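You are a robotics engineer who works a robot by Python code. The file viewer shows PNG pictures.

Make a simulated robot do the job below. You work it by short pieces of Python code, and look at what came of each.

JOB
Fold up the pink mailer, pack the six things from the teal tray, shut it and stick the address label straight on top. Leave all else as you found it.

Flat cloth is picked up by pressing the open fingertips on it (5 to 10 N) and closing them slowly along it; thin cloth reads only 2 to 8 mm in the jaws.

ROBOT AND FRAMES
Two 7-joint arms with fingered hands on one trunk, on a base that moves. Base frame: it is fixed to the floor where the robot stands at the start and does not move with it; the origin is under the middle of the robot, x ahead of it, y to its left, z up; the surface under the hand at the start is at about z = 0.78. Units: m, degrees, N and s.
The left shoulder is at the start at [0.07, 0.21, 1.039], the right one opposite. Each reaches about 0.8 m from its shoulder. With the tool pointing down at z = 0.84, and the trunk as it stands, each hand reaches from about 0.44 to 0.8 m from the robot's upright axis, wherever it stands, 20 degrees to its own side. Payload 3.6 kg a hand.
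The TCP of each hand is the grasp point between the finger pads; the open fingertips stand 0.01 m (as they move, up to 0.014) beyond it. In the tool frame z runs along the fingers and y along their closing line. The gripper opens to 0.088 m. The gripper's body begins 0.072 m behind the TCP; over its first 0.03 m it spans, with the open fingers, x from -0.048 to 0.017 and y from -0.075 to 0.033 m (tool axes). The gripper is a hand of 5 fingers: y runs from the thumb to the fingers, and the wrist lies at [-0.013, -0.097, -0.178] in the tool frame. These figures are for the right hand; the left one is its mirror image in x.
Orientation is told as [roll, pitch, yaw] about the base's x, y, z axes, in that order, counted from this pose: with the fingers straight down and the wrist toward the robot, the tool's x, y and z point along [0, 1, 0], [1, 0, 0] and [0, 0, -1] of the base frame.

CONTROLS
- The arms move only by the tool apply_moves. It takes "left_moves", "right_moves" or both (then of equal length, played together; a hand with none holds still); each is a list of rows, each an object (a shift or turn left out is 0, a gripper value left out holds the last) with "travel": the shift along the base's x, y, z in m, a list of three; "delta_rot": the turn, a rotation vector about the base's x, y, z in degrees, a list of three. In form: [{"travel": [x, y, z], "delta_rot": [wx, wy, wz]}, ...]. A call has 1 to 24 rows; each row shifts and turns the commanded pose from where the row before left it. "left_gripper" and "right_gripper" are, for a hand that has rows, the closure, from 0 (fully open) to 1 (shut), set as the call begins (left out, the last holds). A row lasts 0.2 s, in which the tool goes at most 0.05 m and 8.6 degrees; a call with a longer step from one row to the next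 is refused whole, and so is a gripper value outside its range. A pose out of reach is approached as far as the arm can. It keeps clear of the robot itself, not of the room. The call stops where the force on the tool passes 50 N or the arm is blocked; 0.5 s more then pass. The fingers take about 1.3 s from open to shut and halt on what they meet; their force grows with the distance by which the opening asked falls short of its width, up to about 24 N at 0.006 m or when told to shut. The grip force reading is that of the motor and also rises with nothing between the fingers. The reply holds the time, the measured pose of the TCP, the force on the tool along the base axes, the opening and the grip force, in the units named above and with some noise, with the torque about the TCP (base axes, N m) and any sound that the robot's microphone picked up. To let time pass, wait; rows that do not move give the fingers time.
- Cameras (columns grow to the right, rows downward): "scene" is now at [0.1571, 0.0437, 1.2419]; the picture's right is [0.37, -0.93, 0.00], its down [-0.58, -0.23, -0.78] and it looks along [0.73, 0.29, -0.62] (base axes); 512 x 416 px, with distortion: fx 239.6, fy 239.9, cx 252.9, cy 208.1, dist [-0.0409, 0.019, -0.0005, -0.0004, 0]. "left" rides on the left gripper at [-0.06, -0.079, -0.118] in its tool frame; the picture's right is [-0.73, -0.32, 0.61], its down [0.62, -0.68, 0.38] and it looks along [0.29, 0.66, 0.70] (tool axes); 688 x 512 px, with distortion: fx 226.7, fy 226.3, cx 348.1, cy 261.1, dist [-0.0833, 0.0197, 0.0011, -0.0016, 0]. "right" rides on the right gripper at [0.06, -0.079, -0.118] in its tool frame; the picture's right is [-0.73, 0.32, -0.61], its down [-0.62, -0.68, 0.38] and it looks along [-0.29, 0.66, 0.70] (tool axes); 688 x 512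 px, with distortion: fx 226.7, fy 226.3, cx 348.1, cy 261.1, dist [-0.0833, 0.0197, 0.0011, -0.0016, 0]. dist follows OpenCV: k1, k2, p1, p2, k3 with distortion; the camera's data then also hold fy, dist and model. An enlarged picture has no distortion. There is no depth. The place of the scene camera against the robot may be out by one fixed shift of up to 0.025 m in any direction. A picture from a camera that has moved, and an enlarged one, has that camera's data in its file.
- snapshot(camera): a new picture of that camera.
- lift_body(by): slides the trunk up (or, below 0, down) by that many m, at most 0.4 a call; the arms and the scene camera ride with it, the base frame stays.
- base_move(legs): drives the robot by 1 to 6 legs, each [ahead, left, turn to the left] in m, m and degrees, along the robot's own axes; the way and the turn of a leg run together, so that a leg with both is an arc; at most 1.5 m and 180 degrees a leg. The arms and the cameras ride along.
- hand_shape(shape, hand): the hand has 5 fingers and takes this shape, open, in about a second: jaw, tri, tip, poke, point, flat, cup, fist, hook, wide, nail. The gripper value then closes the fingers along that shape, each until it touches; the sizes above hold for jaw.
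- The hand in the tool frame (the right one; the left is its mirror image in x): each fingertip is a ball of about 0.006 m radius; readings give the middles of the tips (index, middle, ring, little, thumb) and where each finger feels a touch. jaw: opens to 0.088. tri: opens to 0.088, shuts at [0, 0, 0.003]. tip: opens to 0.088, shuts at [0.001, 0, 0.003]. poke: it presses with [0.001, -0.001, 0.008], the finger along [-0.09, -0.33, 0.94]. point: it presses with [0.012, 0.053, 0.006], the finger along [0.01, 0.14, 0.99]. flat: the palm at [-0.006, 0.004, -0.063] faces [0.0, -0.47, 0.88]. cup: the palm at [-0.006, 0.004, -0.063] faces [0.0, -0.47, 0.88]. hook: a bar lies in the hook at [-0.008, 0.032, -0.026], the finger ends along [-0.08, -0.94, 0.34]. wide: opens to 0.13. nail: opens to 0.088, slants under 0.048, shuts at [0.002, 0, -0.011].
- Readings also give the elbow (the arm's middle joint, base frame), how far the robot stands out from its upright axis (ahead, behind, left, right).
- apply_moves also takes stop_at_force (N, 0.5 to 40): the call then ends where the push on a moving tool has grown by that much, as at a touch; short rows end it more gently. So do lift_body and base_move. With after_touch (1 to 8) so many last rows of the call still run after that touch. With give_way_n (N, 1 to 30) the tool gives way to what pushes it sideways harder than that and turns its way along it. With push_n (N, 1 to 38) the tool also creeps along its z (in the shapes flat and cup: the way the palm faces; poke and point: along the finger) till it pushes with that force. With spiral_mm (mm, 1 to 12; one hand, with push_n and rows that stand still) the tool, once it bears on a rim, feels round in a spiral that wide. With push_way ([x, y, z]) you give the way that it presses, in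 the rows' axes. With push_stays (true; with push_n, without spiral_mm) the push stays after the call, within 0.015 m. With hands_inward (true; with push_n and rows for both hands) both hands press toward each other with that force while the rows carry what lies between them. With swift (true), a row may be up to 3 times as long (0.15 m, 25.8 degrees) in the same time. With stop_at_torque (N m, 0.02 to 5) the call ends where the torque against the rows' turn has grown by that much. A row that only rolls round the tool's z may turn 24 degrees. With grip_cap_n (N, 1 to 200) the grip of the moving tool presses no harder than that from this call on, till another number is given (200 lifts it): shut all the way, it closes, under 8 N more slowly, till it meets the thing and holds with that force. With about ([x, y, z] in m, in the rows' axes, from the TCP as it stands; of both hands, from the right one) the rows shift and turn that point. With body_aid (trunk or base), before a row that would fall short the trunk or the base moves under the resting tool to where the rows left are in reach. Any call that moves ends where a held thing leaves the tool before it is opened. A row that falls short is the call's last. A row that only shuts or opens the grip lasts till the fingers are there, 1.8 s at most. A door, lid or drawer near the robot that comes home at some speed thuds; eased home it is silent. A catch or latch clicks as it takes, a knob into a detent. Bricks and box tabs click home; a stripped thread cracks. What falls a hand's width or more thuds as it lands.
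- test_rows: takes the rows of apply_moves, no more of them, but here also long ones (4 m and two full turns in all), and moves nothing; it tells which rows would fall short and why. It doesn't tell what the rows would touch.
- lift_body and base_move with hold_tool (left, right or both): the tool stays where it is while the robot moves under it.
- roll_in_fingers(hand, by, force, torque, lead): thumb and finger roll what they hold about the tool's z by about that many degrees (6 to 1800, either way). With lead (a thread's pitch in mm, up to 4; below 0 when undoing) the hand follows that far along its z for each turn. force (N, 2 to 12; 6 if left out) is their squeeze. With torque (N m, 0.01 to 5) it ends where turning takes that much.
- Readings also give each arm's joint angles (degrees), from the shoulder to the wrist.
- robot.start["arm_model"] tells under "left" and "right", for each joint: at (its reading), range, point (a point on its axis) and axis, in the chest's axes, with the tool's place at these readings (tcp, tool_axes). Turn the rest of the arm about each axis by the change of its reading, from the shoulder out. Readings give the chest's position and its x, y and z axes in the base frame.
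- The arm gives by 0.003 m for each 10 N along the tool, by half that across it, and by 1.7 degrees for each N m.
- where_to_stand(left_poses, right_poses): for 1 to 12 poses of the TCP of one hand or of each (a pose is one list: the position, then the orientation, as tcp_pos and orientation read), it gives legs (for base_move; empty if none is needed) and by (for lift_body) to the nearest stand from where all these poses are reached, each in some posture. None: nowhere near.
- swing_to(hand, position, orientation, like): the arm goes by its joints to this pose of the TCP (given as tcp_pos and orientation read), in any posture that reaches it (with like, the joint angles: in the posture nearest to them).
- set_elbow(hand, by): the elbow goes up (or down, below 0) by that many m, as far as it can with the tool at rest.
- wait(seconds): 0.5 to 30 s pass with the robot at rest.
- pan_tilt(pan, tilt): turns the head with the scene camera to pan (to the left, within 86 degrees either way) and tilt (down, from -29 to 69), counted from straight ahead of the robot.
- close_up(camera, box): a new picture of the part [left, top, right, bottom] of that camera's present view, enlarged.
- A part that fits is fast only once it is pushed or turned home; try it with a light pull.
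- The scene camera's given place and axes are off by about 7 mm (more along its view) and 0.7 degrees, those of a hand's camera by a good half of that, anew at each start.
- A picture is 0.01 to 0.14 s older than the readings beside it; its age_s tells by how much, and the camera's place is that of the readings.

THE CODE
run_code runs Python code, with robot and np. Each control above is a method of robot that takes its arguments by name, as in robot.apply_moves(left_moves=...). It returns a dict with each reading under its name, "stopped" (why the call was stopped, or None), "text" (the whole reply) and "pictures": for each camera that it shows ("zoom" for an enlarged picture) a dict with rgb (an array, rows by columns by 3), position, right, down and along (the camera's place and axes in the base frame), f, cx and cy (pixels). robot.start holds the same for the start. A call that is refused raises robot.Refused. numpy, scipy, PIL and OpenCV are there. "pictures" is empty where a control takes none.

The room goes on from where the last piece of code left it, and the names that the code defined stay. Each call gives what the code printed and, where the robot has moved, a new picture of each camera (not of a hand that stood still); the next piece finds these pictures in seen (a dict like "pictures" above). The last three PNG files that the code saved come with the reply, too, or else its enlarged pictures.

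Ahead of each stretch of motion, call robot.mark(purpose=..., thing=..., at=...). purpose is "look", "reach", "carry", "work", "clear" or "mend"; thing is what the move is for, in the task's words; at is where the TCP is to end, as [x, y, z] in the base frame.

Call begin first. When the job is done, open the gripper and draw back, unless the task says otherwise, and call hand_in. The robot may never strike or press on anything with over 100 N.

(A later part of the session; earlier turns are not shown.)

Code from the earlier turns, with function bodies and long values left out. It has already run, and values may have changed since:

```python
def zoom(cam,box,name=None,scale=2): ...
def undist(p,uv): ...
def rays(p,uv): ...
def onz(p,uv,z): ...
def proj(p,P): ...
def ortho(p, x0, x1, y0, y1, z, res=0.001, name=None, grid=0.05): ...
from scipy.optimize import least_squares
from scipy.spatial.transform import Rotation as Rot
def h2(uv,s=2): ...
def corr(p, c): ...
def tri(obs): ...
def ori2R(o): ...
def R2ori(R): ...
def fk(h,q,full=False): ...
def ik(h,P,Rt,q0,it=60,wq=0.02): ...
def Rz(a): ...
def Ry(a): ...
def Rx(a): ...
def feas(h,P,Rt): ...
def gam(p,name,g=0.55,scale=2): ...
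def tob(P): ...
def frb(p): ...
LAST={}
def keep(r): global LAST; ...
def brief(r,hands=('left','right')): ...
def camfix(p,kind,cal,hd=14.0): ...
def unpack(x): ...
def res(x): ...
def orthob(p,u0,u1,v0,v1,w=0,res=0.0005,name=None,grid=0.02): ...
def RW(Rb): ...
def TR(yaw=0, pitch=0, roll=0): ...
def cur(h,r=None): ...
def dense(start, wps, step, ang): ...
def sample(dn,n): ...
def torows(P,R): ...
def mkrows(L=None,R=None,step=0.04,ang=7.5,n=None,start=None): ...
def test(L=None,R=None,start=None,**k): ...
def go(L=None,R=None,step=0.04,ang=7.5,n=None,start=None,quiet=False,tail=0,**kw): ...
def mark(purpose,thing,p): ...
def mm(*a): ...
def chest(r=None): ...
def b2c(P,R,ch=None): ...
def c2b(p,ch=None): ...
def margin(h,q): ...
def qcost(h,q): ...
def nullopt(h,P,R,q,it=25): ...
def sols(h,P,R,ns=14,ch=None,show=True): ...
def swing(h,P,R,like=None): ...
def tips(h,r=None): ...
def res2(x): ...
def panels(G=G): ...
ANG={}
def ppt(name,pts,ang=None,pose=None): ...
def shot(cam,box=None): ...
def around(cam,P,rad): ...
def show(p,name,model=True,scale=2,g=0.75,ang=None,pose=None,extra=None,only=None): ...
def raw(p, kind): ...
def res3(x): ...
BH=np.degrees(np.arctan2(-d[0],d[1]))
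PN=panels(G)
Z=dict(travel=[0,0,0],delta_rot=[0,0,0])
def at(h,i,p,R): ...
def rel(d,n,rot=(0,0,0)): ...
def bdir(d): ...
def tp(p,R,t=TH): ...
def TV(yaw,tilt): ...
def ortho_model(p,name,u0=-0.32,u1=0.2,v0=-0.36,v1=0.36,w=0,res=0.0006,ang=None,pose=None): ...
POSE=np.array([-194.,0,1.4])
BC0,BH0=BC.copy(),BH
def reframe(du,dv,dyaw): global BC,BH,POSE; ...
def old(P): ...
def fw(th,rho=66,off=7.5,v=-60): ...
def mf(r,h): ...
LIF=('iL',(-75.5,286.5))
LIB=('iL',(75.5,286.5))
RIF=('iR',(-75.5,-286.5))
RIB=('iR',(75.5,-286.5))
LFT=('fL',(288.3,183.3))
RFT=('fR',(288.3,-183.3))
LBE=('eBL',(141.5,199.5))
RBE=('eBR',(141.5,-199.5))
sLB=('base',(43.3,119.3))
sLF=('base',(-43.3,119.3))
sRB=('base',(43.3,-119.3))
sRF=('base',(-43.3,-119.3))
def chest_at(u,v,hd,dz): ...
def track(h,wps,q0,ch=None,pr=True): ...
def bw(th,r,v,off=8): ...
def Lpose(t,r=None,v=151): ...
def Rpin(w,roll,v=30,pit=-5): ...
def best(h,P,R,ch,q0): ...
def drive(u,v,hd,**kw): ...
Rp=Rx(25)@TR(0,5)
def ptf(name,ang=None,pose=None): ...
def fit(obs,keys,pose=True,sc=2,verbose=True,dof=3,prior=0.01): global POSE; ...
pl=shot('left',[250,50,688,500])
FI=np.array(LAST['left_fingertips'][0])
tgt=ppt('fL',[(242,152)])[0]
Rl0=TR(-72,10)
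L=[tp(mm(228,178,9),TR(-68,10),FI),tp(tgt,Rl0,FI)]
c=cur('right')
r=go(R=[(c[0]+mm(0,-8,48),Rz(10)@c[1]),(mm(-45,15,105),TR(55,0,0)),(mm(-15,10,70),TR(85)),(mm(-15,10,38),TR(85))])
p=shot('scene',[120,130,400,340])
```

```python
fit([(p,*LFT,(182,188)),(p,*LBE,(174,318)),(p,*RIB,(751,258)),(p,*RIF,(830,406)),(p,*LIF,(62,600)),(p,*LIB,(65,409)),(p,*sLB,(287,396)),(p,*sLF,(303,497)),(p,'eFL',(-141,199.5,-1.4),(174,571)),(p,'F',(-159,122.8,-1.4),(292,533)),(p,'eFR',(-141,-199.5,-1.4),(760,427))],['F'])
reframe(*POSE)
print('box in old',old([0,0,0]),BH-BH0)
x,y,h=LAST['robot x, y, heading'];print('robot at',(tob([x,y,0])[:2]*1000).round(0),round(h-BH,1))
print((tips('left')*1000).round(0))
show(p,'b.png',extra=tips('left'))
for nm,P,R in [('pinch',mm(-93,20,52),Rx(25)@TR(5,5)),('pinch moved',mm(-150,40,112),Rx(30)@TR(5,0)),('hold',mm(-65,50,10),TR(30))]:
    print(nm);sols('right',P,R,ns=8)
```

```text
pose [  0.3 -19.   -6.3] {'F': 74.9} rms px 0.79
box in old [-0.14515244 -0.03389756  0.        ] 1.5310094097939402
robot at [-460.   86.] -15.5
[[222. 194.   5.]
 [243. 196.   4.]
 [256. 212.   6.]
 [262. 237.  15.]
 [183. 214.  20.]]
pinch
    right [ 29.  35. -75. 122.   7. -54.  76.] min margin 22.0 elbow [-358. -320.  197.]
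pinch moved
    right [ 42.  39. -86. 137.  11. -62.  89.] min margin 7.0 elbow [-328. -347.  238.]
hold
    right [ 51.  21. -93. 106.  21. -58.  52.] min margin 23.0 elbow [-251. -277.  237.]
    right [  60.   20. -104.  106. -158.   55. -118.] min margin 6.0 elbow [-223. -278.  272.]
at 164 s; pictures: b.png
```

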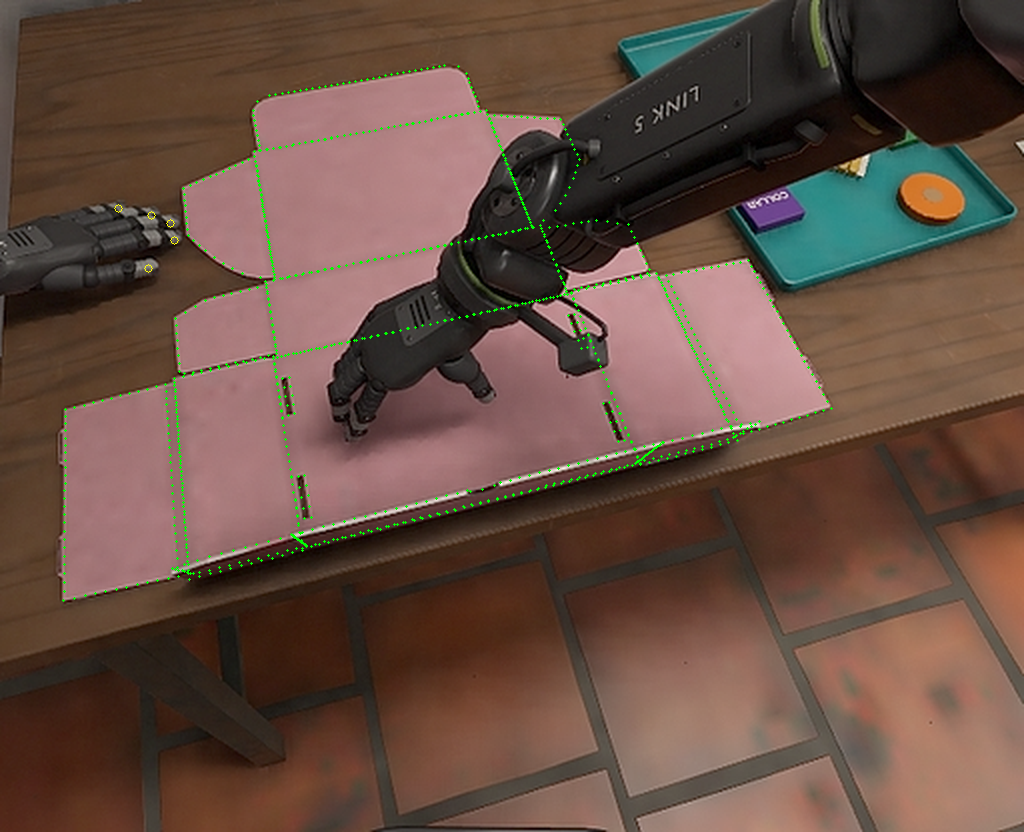

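```python
Rp=Rz(4)@Rx(25)@TR(0,12)
pp=ppt('F',[(-81.3-54,22,-1.4)])[0];print(pp)
mark("mend","pink mailer (pinch the front wall again)",pp)
r=go(R=[(cur('right')[0]+mm(0,0,70),None)],quiet=True)
swing('right',pp+mm(-12,-18,62),Rp,[40,35,-85,126,10,-56,80])
r=go(R=[(pp,Rp)],right_gripper=0.45,step=0.02,quiet=True)
r=robot.apply_moves(right_moves=[Z],right_gripper=1.0,grip_cap_n=14);brief(r,['right'])
Rp2=Rx(5)@Ry(6)@Rp
mark("carry","pink mailer (onto the left fingers)",pp+mm(-40,33,66))
R=[(pp+mm(3,-2,62),Rp2),(pp+mm(-40,33,66),Rp2)]
test(R=R)
r=go(R=R,step=0.014);
p=shot('scene',[120,130,400,340]);show(p,'b.png',model=False,extra=tips('left'))
pl=shot('left',[250,50,688,500]);show(pl,'a.png',model=False,scale=1.5)
```

```text
[-0.09548267  0.022       0.05080434]
t 167.9 stopped: None base [-0.1697, 0.5264, 1.0]
  right uvw [-107.2    4.6  112.9] ori [25.8, -11.0, 15.5] F [ 0.   0.1 -0.3] open 0.0815 grip 0.2 q [34.2, 40.8, -76.8, 134.9, 2.5, -62.1, 84.0]
t 171.9 stopped: None base [-0.1697, 0.5264, 1.0]
  right uvw [-94.2  23.2  51.4] ori [25.0, -10.8, 15.7] F [-0.5 -0.2  1.1] open 0.0 grip 14.1 q [29.2, 35.0, -78.5, 122.8, -4.6, -55.2, 84.2]
    left_mean force : [0.14, -0.05, -0.01]
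    right_mean force : [-0.14, 0.05, 0.11]
    right_touch : [[0.0055, -0.0041, 0.0035], [-0.0084, -0.0033, 0.0029], [-0.0237, -0.003, 0.001], [-0.0371, -0.0027, -0.0098], [0.0003, -0.0068, 0.0018]]
    right joints allow a turn about the tool's z of : [30.0, -330.0]
every row is in reach
right fingertips at the last pose, as now bent (base frame): [[0.148, 0.592, 0.9], [0.152, 0.581, 0.892], [0.156, 0.568, 0.886], [0.16, 0.552, 0.889], [0.139, 0.586, 0.896]]
t 174.4 stopped: None base [-0.1697, 0.5264, 1.0]
  right uvw [-137.8   54.   115. ] ori [30.2, -4.8, 14.8] F [0.3 0.7 0. ] open 0.0 grip 13.2 q [31.9, 33.2, -78.3, 136.3, 3.8, -69.5, 87.2]
    right_touch : [[0.0037, -0.0027, 0.0029], [-0.0082, -0.0031, 0.0025], [-0.0231, -0.0035, 0.0016], None, [0.0001, -0.0048, 0.0018]]
    right joints allow a turn about the tool's z of : [10.0, -250.0]
at 174 s; pictures: scene, right, b.png, a.png
```

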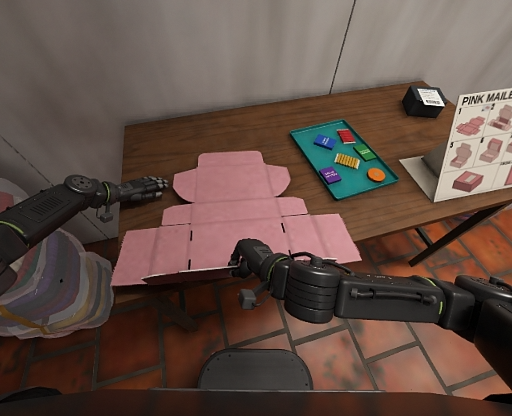

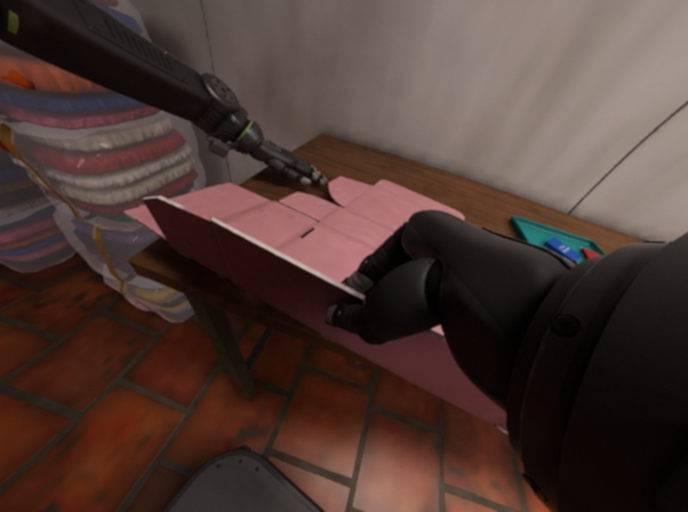

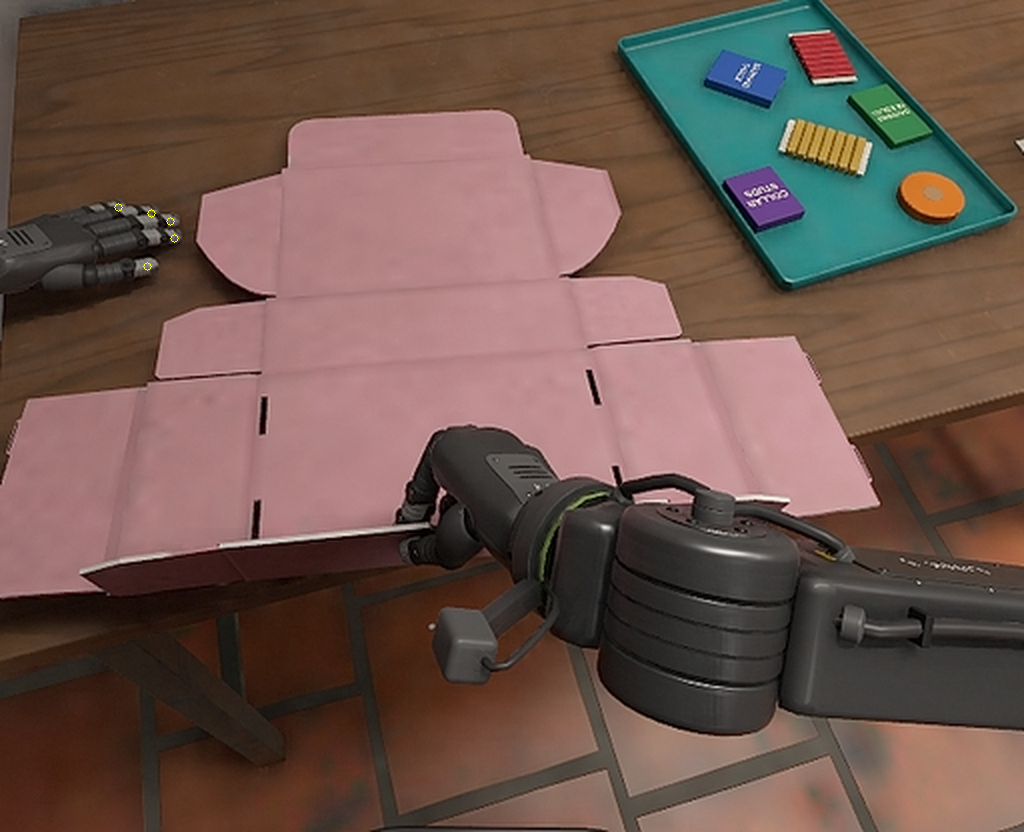

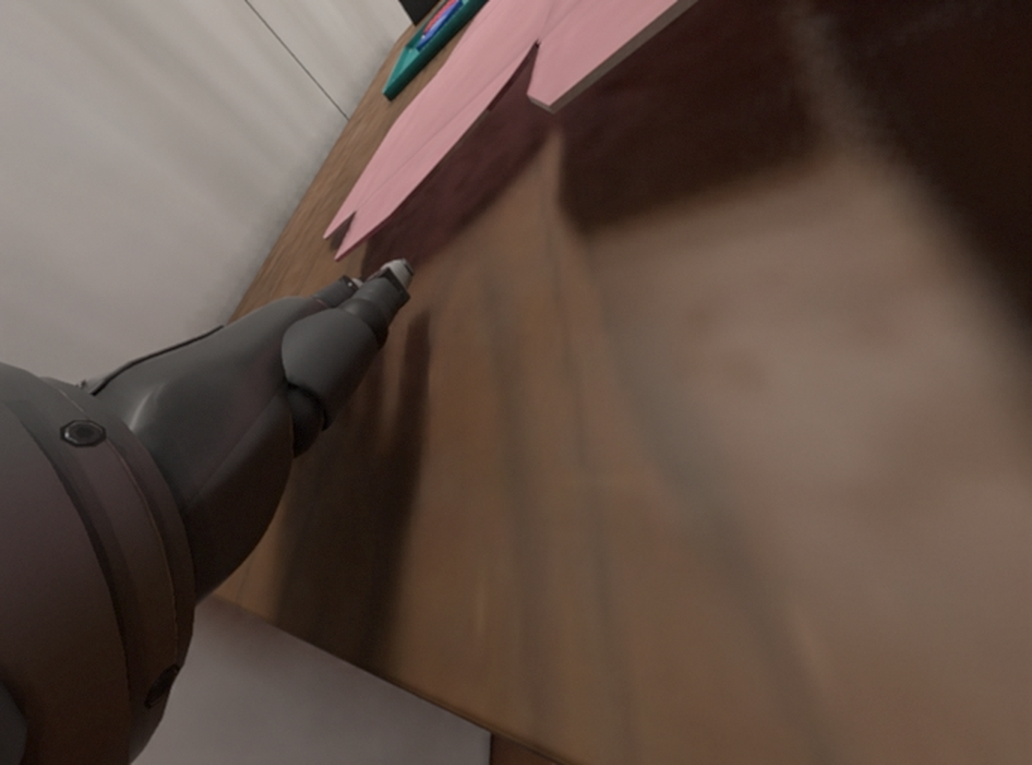

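```python
POSE=np.array([-45,20,-8,45,3,6.])
fit([(p,*LFT,(202,195)),(p,*RFT,(607,170)),(p,*RBE,(666,285)),(p,*LBE,(163,322)),(p,*RIB,(795,337)),(p,*RIF,(879,505)),(p,*LIB,(27,399)),(p,*sLB,(264,415)),(p,*sRB,(594,387)),(p,'eFL',(-141,199.5,-1.4),(81,573)),(p,'F',(-159,122.8,-1.4),(218,546)),(p,'eFR',(-141,-199.5,-1.4),(790,500)),(p,'lid',(319,115),(281,169)),(p,'lid',(319,-115),(531,155)),
 (pl,*LFT,(336,260),1.5),(pl,*LBE,(528,94),1.5)],['F','B','lid','oL','oR'],dof=6,prior=0.1)
for n,q in [('fL',(229.5,183.3)),('fL',(288,183.3)),('fL',(208,170)),('fL',(189,156)),('eBL',(141.5,199.5)),('eBL',(153.5,174)),('B',(160,115)),('iL',(75.5,286.5)),('iR',(75.5,-286.5)),('oL',(-82.5,200)),('oR',(-82.5,-200)),('T',(395,-91)),('T',(395,91))]: print(n,q,(ppt(n,[q])*1000).round(0))
print((tips('left')*1000).round(0))
```

```text
pose [-55.7  20.9  -8.1  48.4   2.1   8.9] {'F': 74.0, 'B': 6.3, 'lid': -6.1, 'oL': -0.6, 'oR': 0.3} rms px 0.96
fL (229.5, 183.3) [[196. 170.  29.]]
fL (288, 183.3) [[254. 162.  20.]]
fL (208, 170) [[173. 160.  31.]]
fL (189, 156) [[153. 148.  34.]]
eBL (141.5, 199.5) [[112. 198.  40.]]
eBL (153.5, 174) [[120. 171.  39.]]
B (160, 115) [[118. 112.  37.]]
iL (75.5, 286.5) [[ 60. 294.  46.]]
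iR (75.5, -286.5) [[ -24. -273.   27.]]
oL (-82.5, 200) [[-107.  230.   68.]]
oR (-82.5, -200) [[-166. -165.   54.]]
T (395, -91) [[ 318. -125.   -6.]]
T (395, 91) [[345.  55.   0.]]
[[223. 193.   4.]
 [244. 196.   4.]
 [257. 212.   5.]
 [263. 237.  15.]
 [184. 213.  19.]]
at 174 s; pictures: none, as the robot has not moved
```

```python
FI=mm(-9.8,81,-21)
c=cur('right')
R=[(c[0]+mm(8,-3,6),Rz(12)@c[1])]
L=[tp(mm(198,200,7.5),TR(-57,11),FI)]
test(L=L,R=R)
r=go(L=L,R=R,n=8)
p=shot('scene',[120,130,400,340]);show(p,'b.png',model=False,extra=tips('left'))
pl=shot('left',[250,50,688,500]);show(pl,'a.png',model=False,scale=1.5)
```

```text
every row is in reach
left fingertips at the last pose, as now bent (base frame): [[0.427, 0.823, 0.79], [0.446, 0.831, 0.788], [0.453, 0.85, 0.79], [0.45, 0.876, 0.799], [0.384, 0.828, 0.802]]
right fingertips at the last pose, as now bent (base frame): [[0.157, 0.592, 0.904], [0.161, 0.583, 0.898], [0.167, 0.57, 0.893], [0.174, 0.555, 0.895], [0.149, 0.584, 0.902]]
t 176.5 stopped: None base [-0.1697, 0.5264, 1.0]
  left uvw [164.7 266.  -27. ] ori [0.3, -10.9, -40.6] F [-0.  -0.4  0.5] open 0.0805 grip 0.0 q [39.8, 53.8, -66.1, 63.1, 127.2, -30.2, -75.3]
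  right uvw [-128.2   50.6  122.6] ori [30.6, -4.6, 26.5] F [-0.5 -0.6 -0.9] open 0.0 grip 14.4 q [39.3, 37.0, -78.3, 133.5, 19.0, -57.7, 77.2]
    right_touch : [[0.0026, -0.0005, 0.0036], [-0.0075, -0.0042, 0.0024], None, None, [-0.0002, -0.0054, 0.0017]]
    left joints allow a turn about the tool's z of : [40.0, -20.0]
    right joints allow a turn about the tool's z of : [20.0, -240.0]
at 177 s; pictures: scene, right, left, b.png, a.png
```

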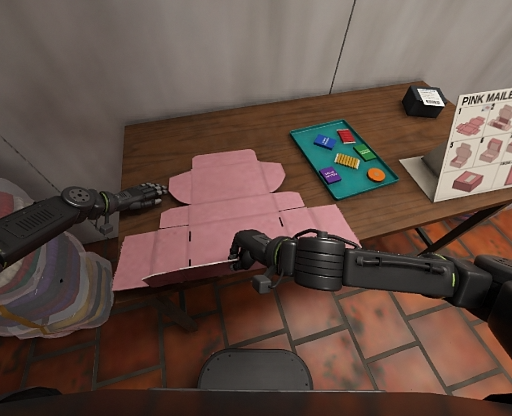

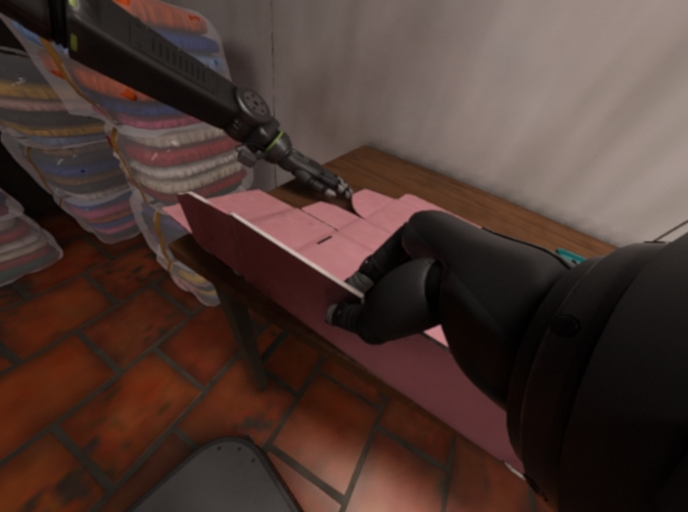

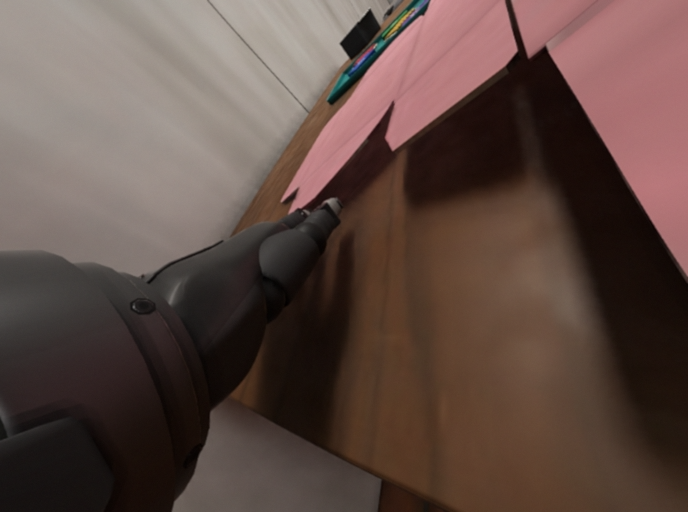

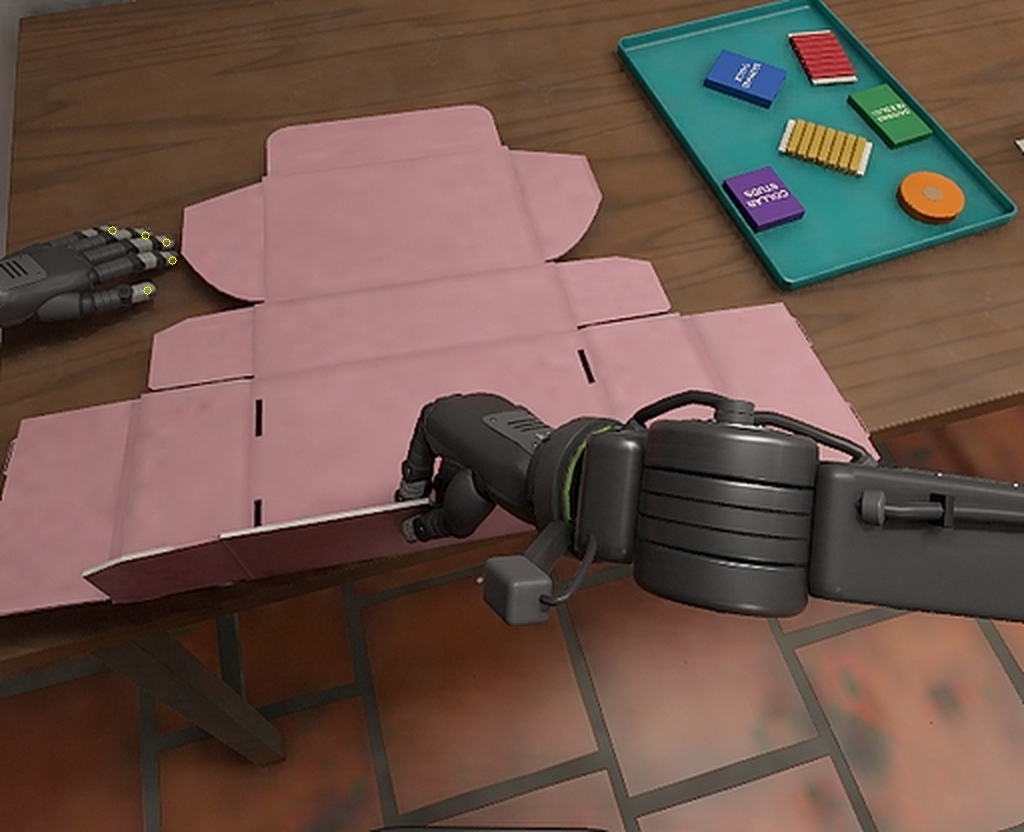

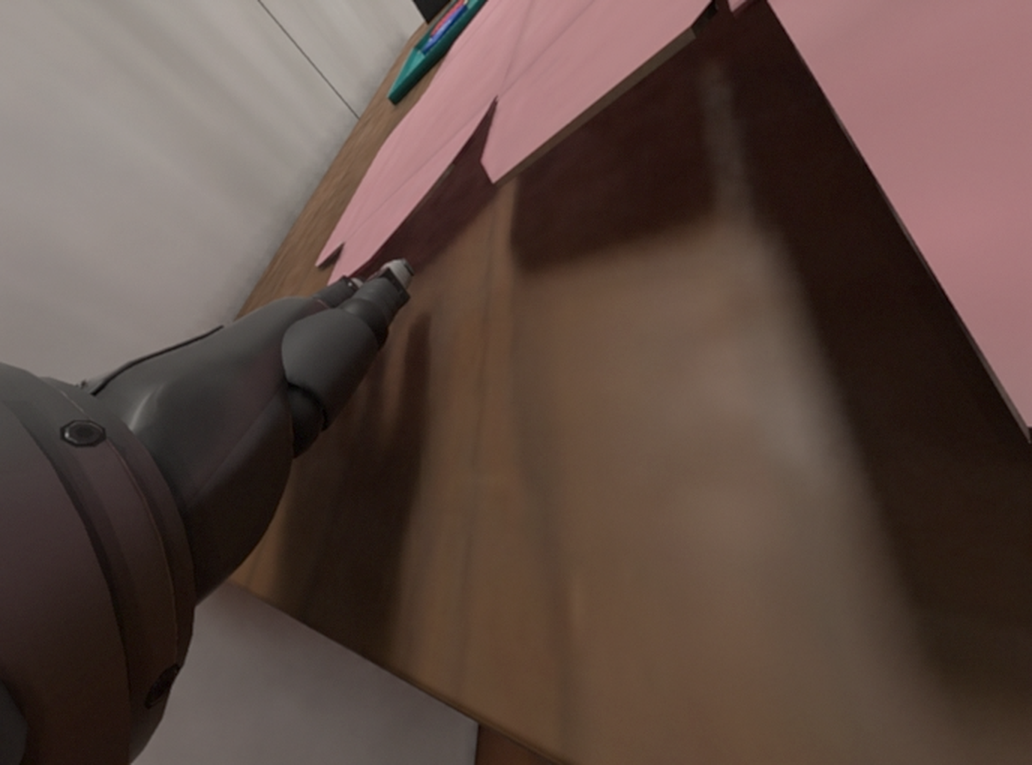

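```python
ANG.update(B=0,lid=0)
fit([(p,*LFT,(184,208)),(p,*RFT,(585,155)),(p,*RBE,(651,263)),(p,*LBE,(155,335)),(p,*RIB,(782,303)),(p,*LIB,(22,420)),(p,*sLB,(259,418)),(p,*sRB,(586,366)),(p,'eFL',(-141,199.5,-1.4),(83,574)),(p,'F',(-159,122.8,-1.4),(220,538)),(p,'lid',(319,115),(262,178)),(p,'lid',(319,-115),(508,146)),
 (pl,*LFT,(329,283),1.5),(pl,*LBE,(481,160),1.5)],['F','B','lid','oL','oR'],dof=6,prior=0.15)
for n,q in [('fL',(229.5,183.3)),('fL',(288,183.3)),('fL',(208,170)),('fL',(189,156)),('eBL',(141.5,199.5)),('eBL',(153.5,174)),('B',(160,115)),('iL',(75.5,286.5)),('iR',(75.5,-286.5)),('oL',(-82.5,200)),('oR',(-82.5,-200)),('T',(395,-91)),('T',(395,91))]: print(n,q,(ppt(n,[q])*1000).round(0))
print((tips('left')*1000).round(0))
```

```text
pose [-52.8  20.1  -4.8  56.9   0.   10.4] {'F': 77.6, 'B': 3.7, 'lid': -1.9, 'oL': -0.5, 'oR': -0.2} rms px 1.52
fL (229.5, 183.3) [[188. 184.  23.]]
fL (288, 183.3) [[246. 179.  14.]]
fL (208, 170) [[166. 172.  26.]]
fL (189, 156) [[146. 160.  29.]]
eBL (141.5, 199.5) [[103. 207.  35.]]
eBL (153.5, 174) [[113. 181.  34.]]
B (160, 115) [[114. 122.  33.]]
iL (75.5, 286.5) [[ 45. 299.  42.]]
iR (75.5, -286.5) [[  -3. -272.   43.]]
oL (-82.5, 200) [[-117.  226.   71.]]
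oR (-82.5, -200) [[-150. -172.   71.]]
T (395, -91) [[ 329. -103.   -2.]]
T (395, 91) [[344.  78.  -2.]]
[[197. 197.   7.]
 [218. 200.   6.]
 [230. 217.   8.]
 [234. 242.  17.]
 [157. 215.  21.]]
at 177 s; pictures: none, as the robot has not moved
```

```python
c=cur('right')
r=go(R=[(c[0]+mm(2,0,18),Rx(4)@c[1])],n=3,quiet=True)
L=[tp(mm(196,149,7.5),TR(-69,14),FI)]
mark("reach","pink mailer (fingers under the lid's flap)",L[-1][0])
r=go(L=L,n=6);print((tips('left')*1000).round(0))
p=shot('scene',[120,130,400,340]);show(p,'b.png',model=False,extra=tips('left'))
pl=shot('left',[250,50,688,500]);show(pl,'a.png',model=False,scale=1.5)
```

```text
t 179.6 stopped: None base [-0.1697, 0.5264, 1.0]
  left uvw [175.1 221.5 -34.8] ori [-0.4, -14.3, -51.9] F [-0.3  0.2  0.9] open 0.0805 grip 0.1 q [42.6, 42.3, -61.0, 47.2, 129.1, -44.8, -89.9]
    right_touch : [[0.0025, -0.0006, 0.0031], [-0.0081, -0.0028, 0.004], [-0.0219, -0.0074, -0.0004], None, [-0.0006, -0.0057, 0.0014]]
    left joints allow a turn about the tool's z of : [20.0, -30.0]
[[192. 149.   4.]
 [214. 148.   3.]
 [229. 162.   4.]
 [238. 187.  12.]
 [157. 176.  16.]]
at 180 s; pictures: scene, right, left, b.png, a.png
```

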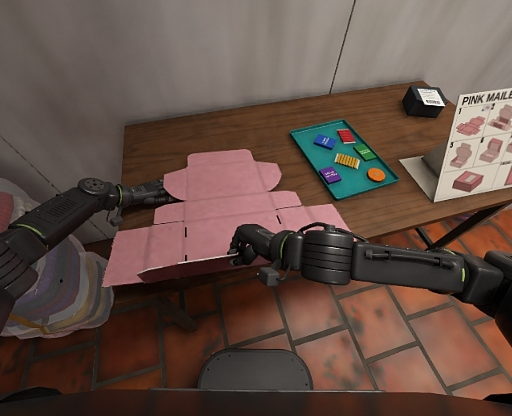

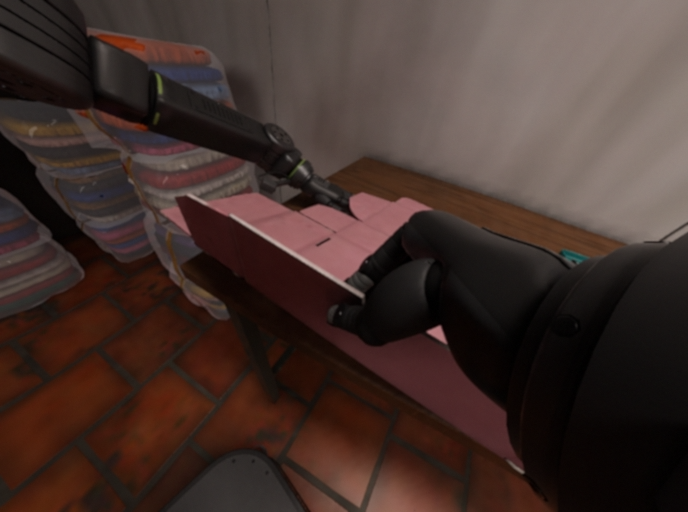

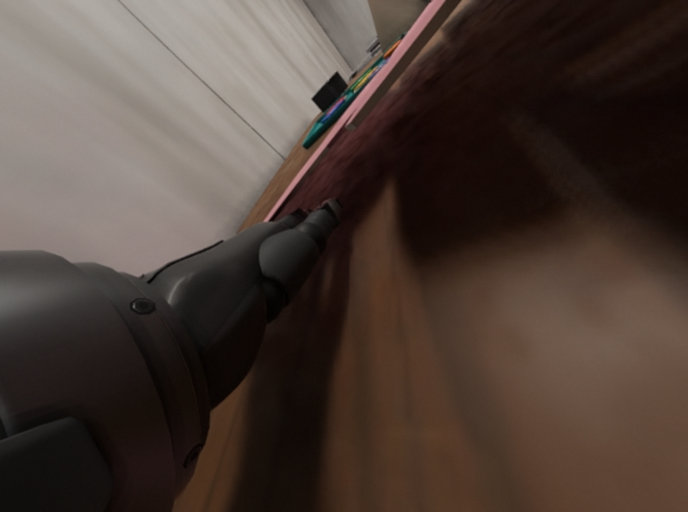

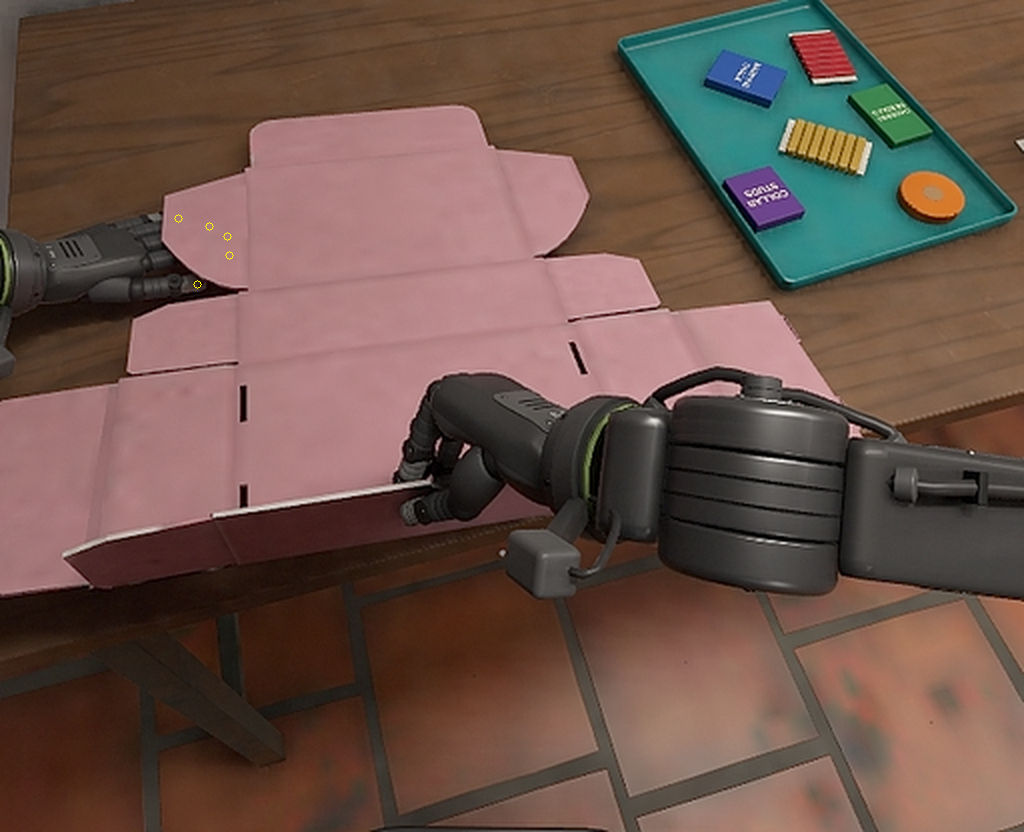

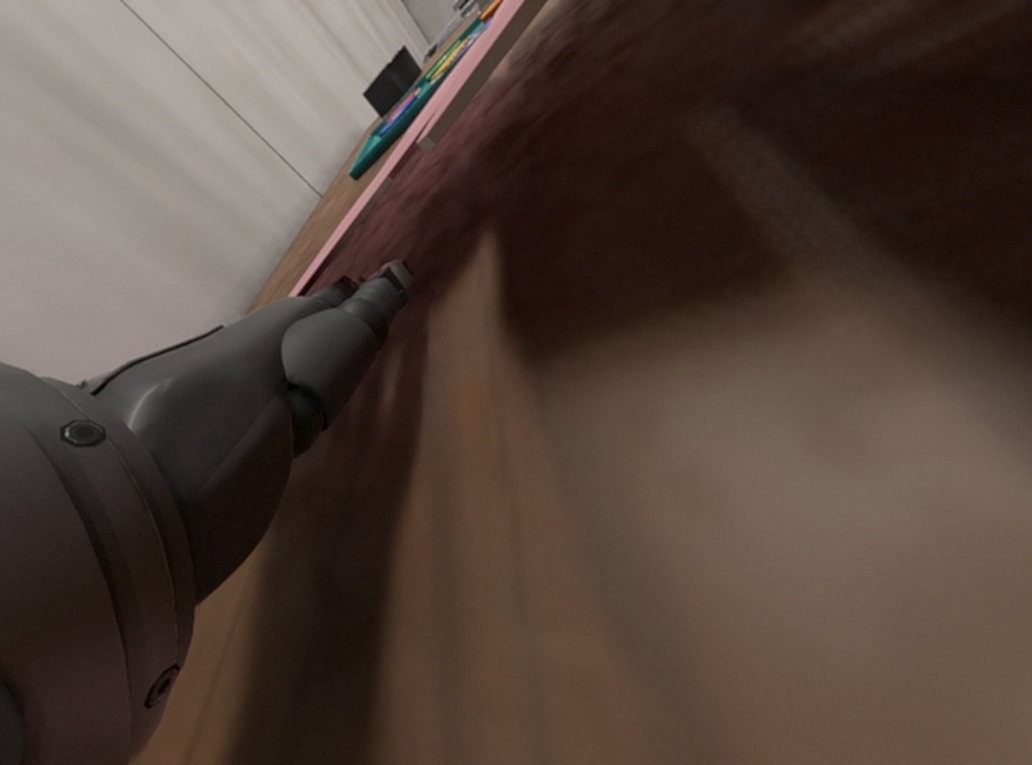

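```python
c=cur('right')
mark("work","pink mailer (set the front edge down)",mm(-132,52,54))
Rd=Rx(-5)@Ry(-9)@c[1]
r=go(R=[(mm(-130,52,72),Rd)],step=0.02,quiet=True)
r=go(R=[(mm(-131,52,48),Rd)],step=0.005,stop_at_force=2.0)
r=robot.lift_body(by=-0.06,hold_tool='both');brief(r)
FI=np.array(LAST['left_fingertips'][0]);print(FI)
L=[tp(mm(190,160,26),TR(-77,30),FI)]
test(L=L)
p=shot('scene',[120,130,400,340]);show(p,'b.png',model=False,extra=tips('left'))
```

```text
t 183.0 stopped: stopped in row 5 (right hand): the force on the tool changed by as much as was asked; the commanded pose now lies on the row's line, as far along as the tool got base [-0.1697, 0.5264, 1.0]
  right uvw [-130.6   51.3   50.8] ori [27.8, -13.2, 27.4] F [-0.3  0.5  1. ] open 0.0 grip 14.0 q [27.4, 37.3, -80.9, 124.3, -3.4, -43.9, 77.4]
    left_touch : [[-0.01, 0.0492, -0.0592], None, None, None, None]
    right_touch : [[0.0027, -0.0012, 0.0038], [-0.0088, -0.0035, 0.0043], [-0.0221, -0.0065, -0.0002], None, [-0.0008, -0.0046, 0.002]]
    right joints allow a turn about the tool's z of : [40.0, -240.0]
    stopped in row 5 (right hand) : the force on the tool changed by as much as was asked; the commanded pose now lies on the row's line, as far along as the tool got
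t 184.7 stopped: None base [-0.1697, 0.5264, 1.0]
  left uvw [175.3 220.9 -35.1] ori [-0.4, -14.2, -51.9] F [-0.5 -0.2 -0.3] open 0.0 grip 0.0 q [46.0, 51.2, -64.1, 62.6, 125.3, -42.1, -77.2]
  right uvw [-130.6   51.2   51.2] ori [27.8, -13.2, 27.4] F [0.6 0.6 1.1] open 0.0 grip 14.2 q [33.1, 37.9, -79.5, 133.7, 4.1, -53.5, 76.3]
    left_touch : [None, [0.0077, 0.0478, -0.062], None, None, None]
    right_touch : [[0.0038, -0.0017, 0.0043], [-0.0101, -0.0027, 0.0036], [-0.0214, -0.0056, 0.0008], None, [-0.0011, -0.0049, 0.0024]]
[-0.0098  0.0806 -0.0206]
every row is in reach
left fingertips at the last pose, as now bent (base frame): [[0.433, 0.783, 0.81], [0.454, 0.785, 0.812], [0.466, 0.801, 0.809], [0.472, 0.828, 0.811], [0.393, 0.805, 0.808]]
at 185 s; pictures: scene, right, left, b.png
```

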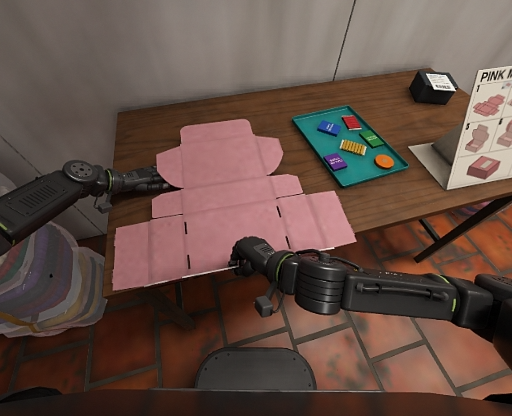

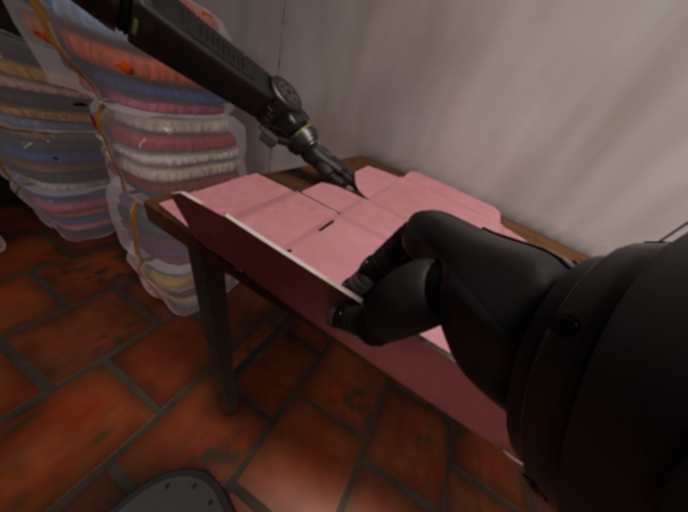

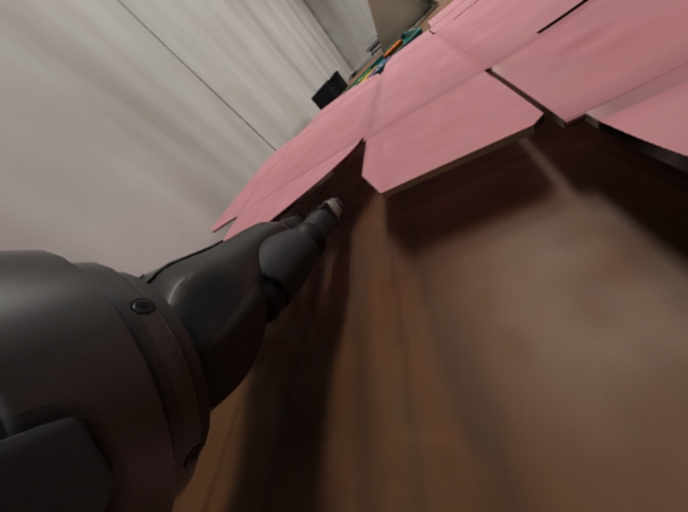

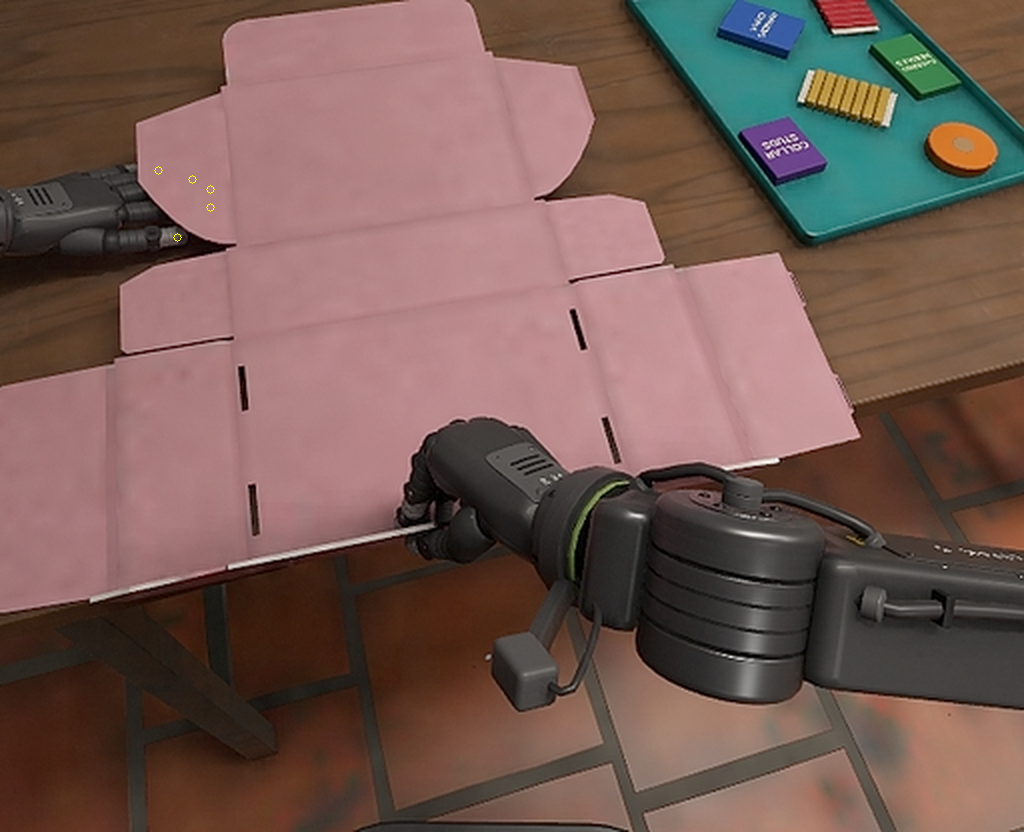

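```python
L=[tp(mm(192,156,34),TR(-76,33),FI)]
mark("work","pink mailer (level the fingers under the lid)",L[-1][0])
r=go(L=L,n=6)
r=robot.apply_moves(right_moves=[Z]*3,right_gripper=0.35);brief(r)
p=shot('scene',[100,110,400,330]);show(p,'b.png',model=False,extra=tips('left'))
pr=shot('right',[130,80,450,320]);show(pr,'a.png',model=False,scale=1.5)
```

```text
t 186.5 stopped: None base [-0.1697, 0.5264, 1.0]
  left uvw [190.6 212.7 -28.6] ori [0.3, -33.0, -59.4] F [-0.2  0.3  0.1] open 0.0 grip 0.1 q [43.2, 39.2, -48.5, 36.8, 140.4, -64.6, -106.8]
    left_touch : [[-0.0099, 0.0564, -0.05], None, None, None, None]
    right_touch : [[0.0033, -0.0008, 0.0039], [-0.0084, -0.0029, 0.0042], [-0.0227, -0.0062, 0.0003], None, [-0.0007, -0.0051, 0.0026]]
    left joints allow a turn about the tool's z of : [10.0, -80.0]
t 188.6 stopped: None base [-0.1697, 0.5264, 1.0]
  left uvw [190.6 212.7 -28.7] ori [0.1, -32.9, -59.3] F [-0.5 -0.3 -0.9] open 0.0 grip 0.0 q [43.2, 39.2, -48.6, 36.9, 140.3, -64.5, -106.7]
  right uvw [-130.8   51.4   50.5] ori [27.8, -13.3, 27.5] F [0.  0.1 0. ] open 0.0573 grip 0.2 q [33.1, 37.9, -79.5, 133.6, 4.1, -53.4, 76.3]
    left_mean force : [0.11, 0.04, -0.44]
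    left_touch : [None, [0.0072, 0.0595, -0.0531], None, None, None]
    right_mean force : [-0.17, 0.13, -0.03]
    right joints allow a turn about the tool's z of : [20.0, -230.0]
at 189 s; pictures: scene, right, left, b.png, a.png
```

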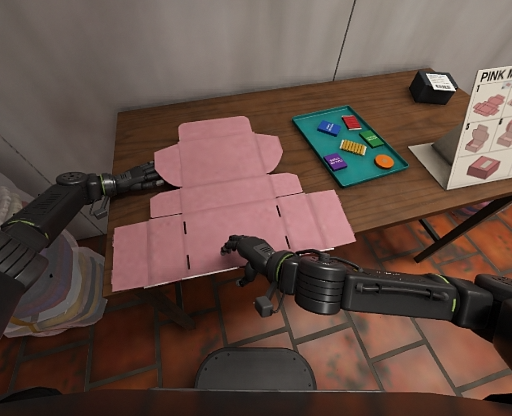

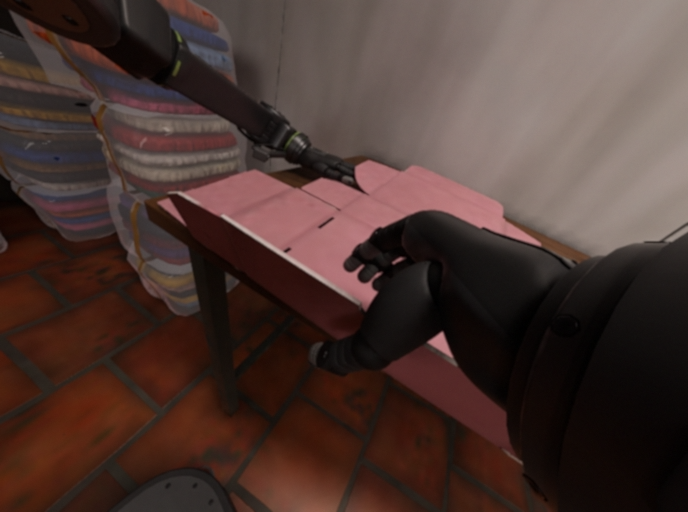

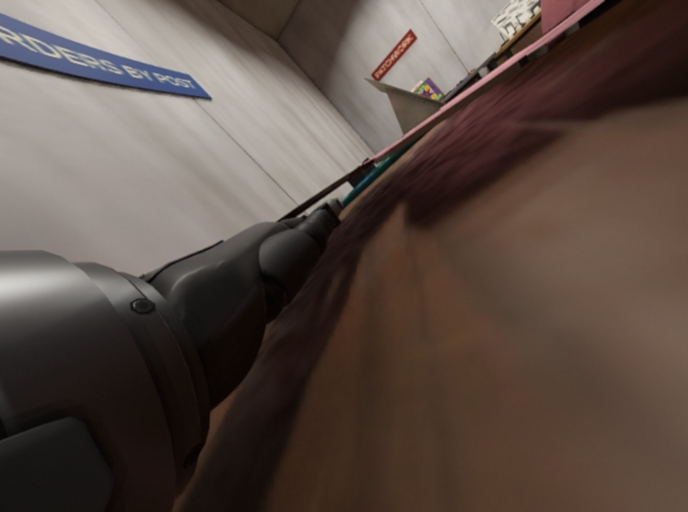

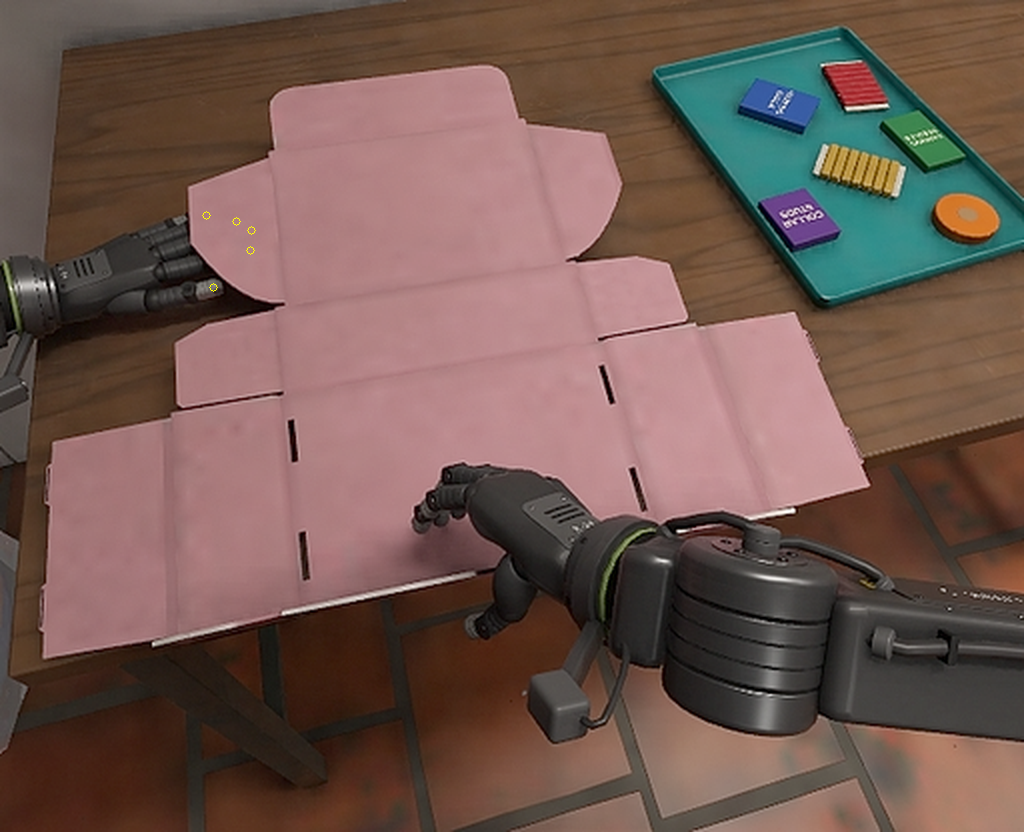

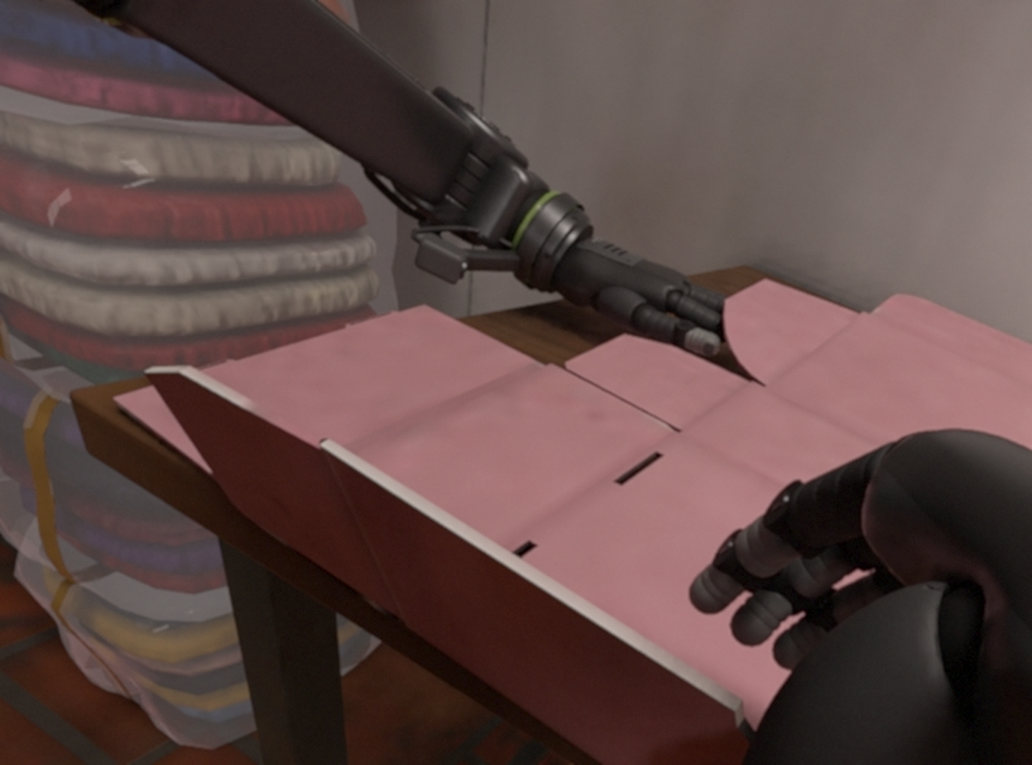

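```python
ANG.update(B=0,lid=0,F=75)
fit([(p,*LFT,(188,187)),(p,*RFT,(605,133)),(p,*RBE,(671,265)),(p,*LBE,(174,342)),(p,*RIB,(795,312)),(p,*RIF,(870,485)),(p,*LIB,(52,441)),(p,*LIF,(43,657)),(p,*sLB,(293,441)),(p,*sLF,(304,556)),(p,*sRB,(607,384)),(p,*sRF,(637,488)),(p,'eFL',(-141,199.5,-1.4),(152,644)),(p,'F',(-159,122.8,-1.4),(283,613)),(p,'eFR',(-141,-199.5,-1.4),(794,510)),(p,'lid',(319,115),(268,153)),(p,'lid',(319,-115),(526,118)),
 (pr,*LFT,(764,279),1.5),(pr,*LBE,(632,335),1.5),(pr,*LIB,(425,305),1.5),(pr,*LIF,(113,399),1.5),(pr,'F',(-159,122.8,-1.4),(324,441),1.5),(pr,*sLB,(639,469),1.5)],['F','B','lid','oL','oR','fL'],dof=6,prior=0.1)
reframe(*POSE[:3]);print('box in old',old([0,0,0]),BH-BH0)
x,y,h=LAST['robot x, y, heading'];print('robot at',(tob([x,y,0])[:2]*1000).round(0),round(h-BH,1))
print((tips('left')*1000).round(0))
R=[(cur('right')[0]+mm(-10,-15,55),None),(mm(-30,20,108),TR(30,0,0)),(mm(-5,20,45),TR(35)),(mm(-5,20,10),TR(35))]
test(R=R)
```

```text
pose [-39.9  24.   -2.5  11.3   0.6  -7.6] {'F': 78.3, 'B': 2.0, 'lid': -0.9, 'oL': 0.0, 'oR': 0.9, 'fL': 3.4} rms px 1.0
box in old [-0.18563537 -0.0109256   0.        ] -0.9230728794080054
robot at [-422.   44.] -13.1
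[[230. 141.  30.]
 [250. 138.  34.]
 [266. 151.  32.]
 [276. 175.  34.]
 [195. 171.  30.]]
every row is in reach
right fingertips at the last pose, as now bent (base frame): [[0.259, 0.634, 0.788], [0.269, 0.625, 0.789], [0.28, 0.617, 0.791], [0.291, 0.61, 0.803], [0.217, 0.579, 0.79]]
at 189 s; pictures: scene
```

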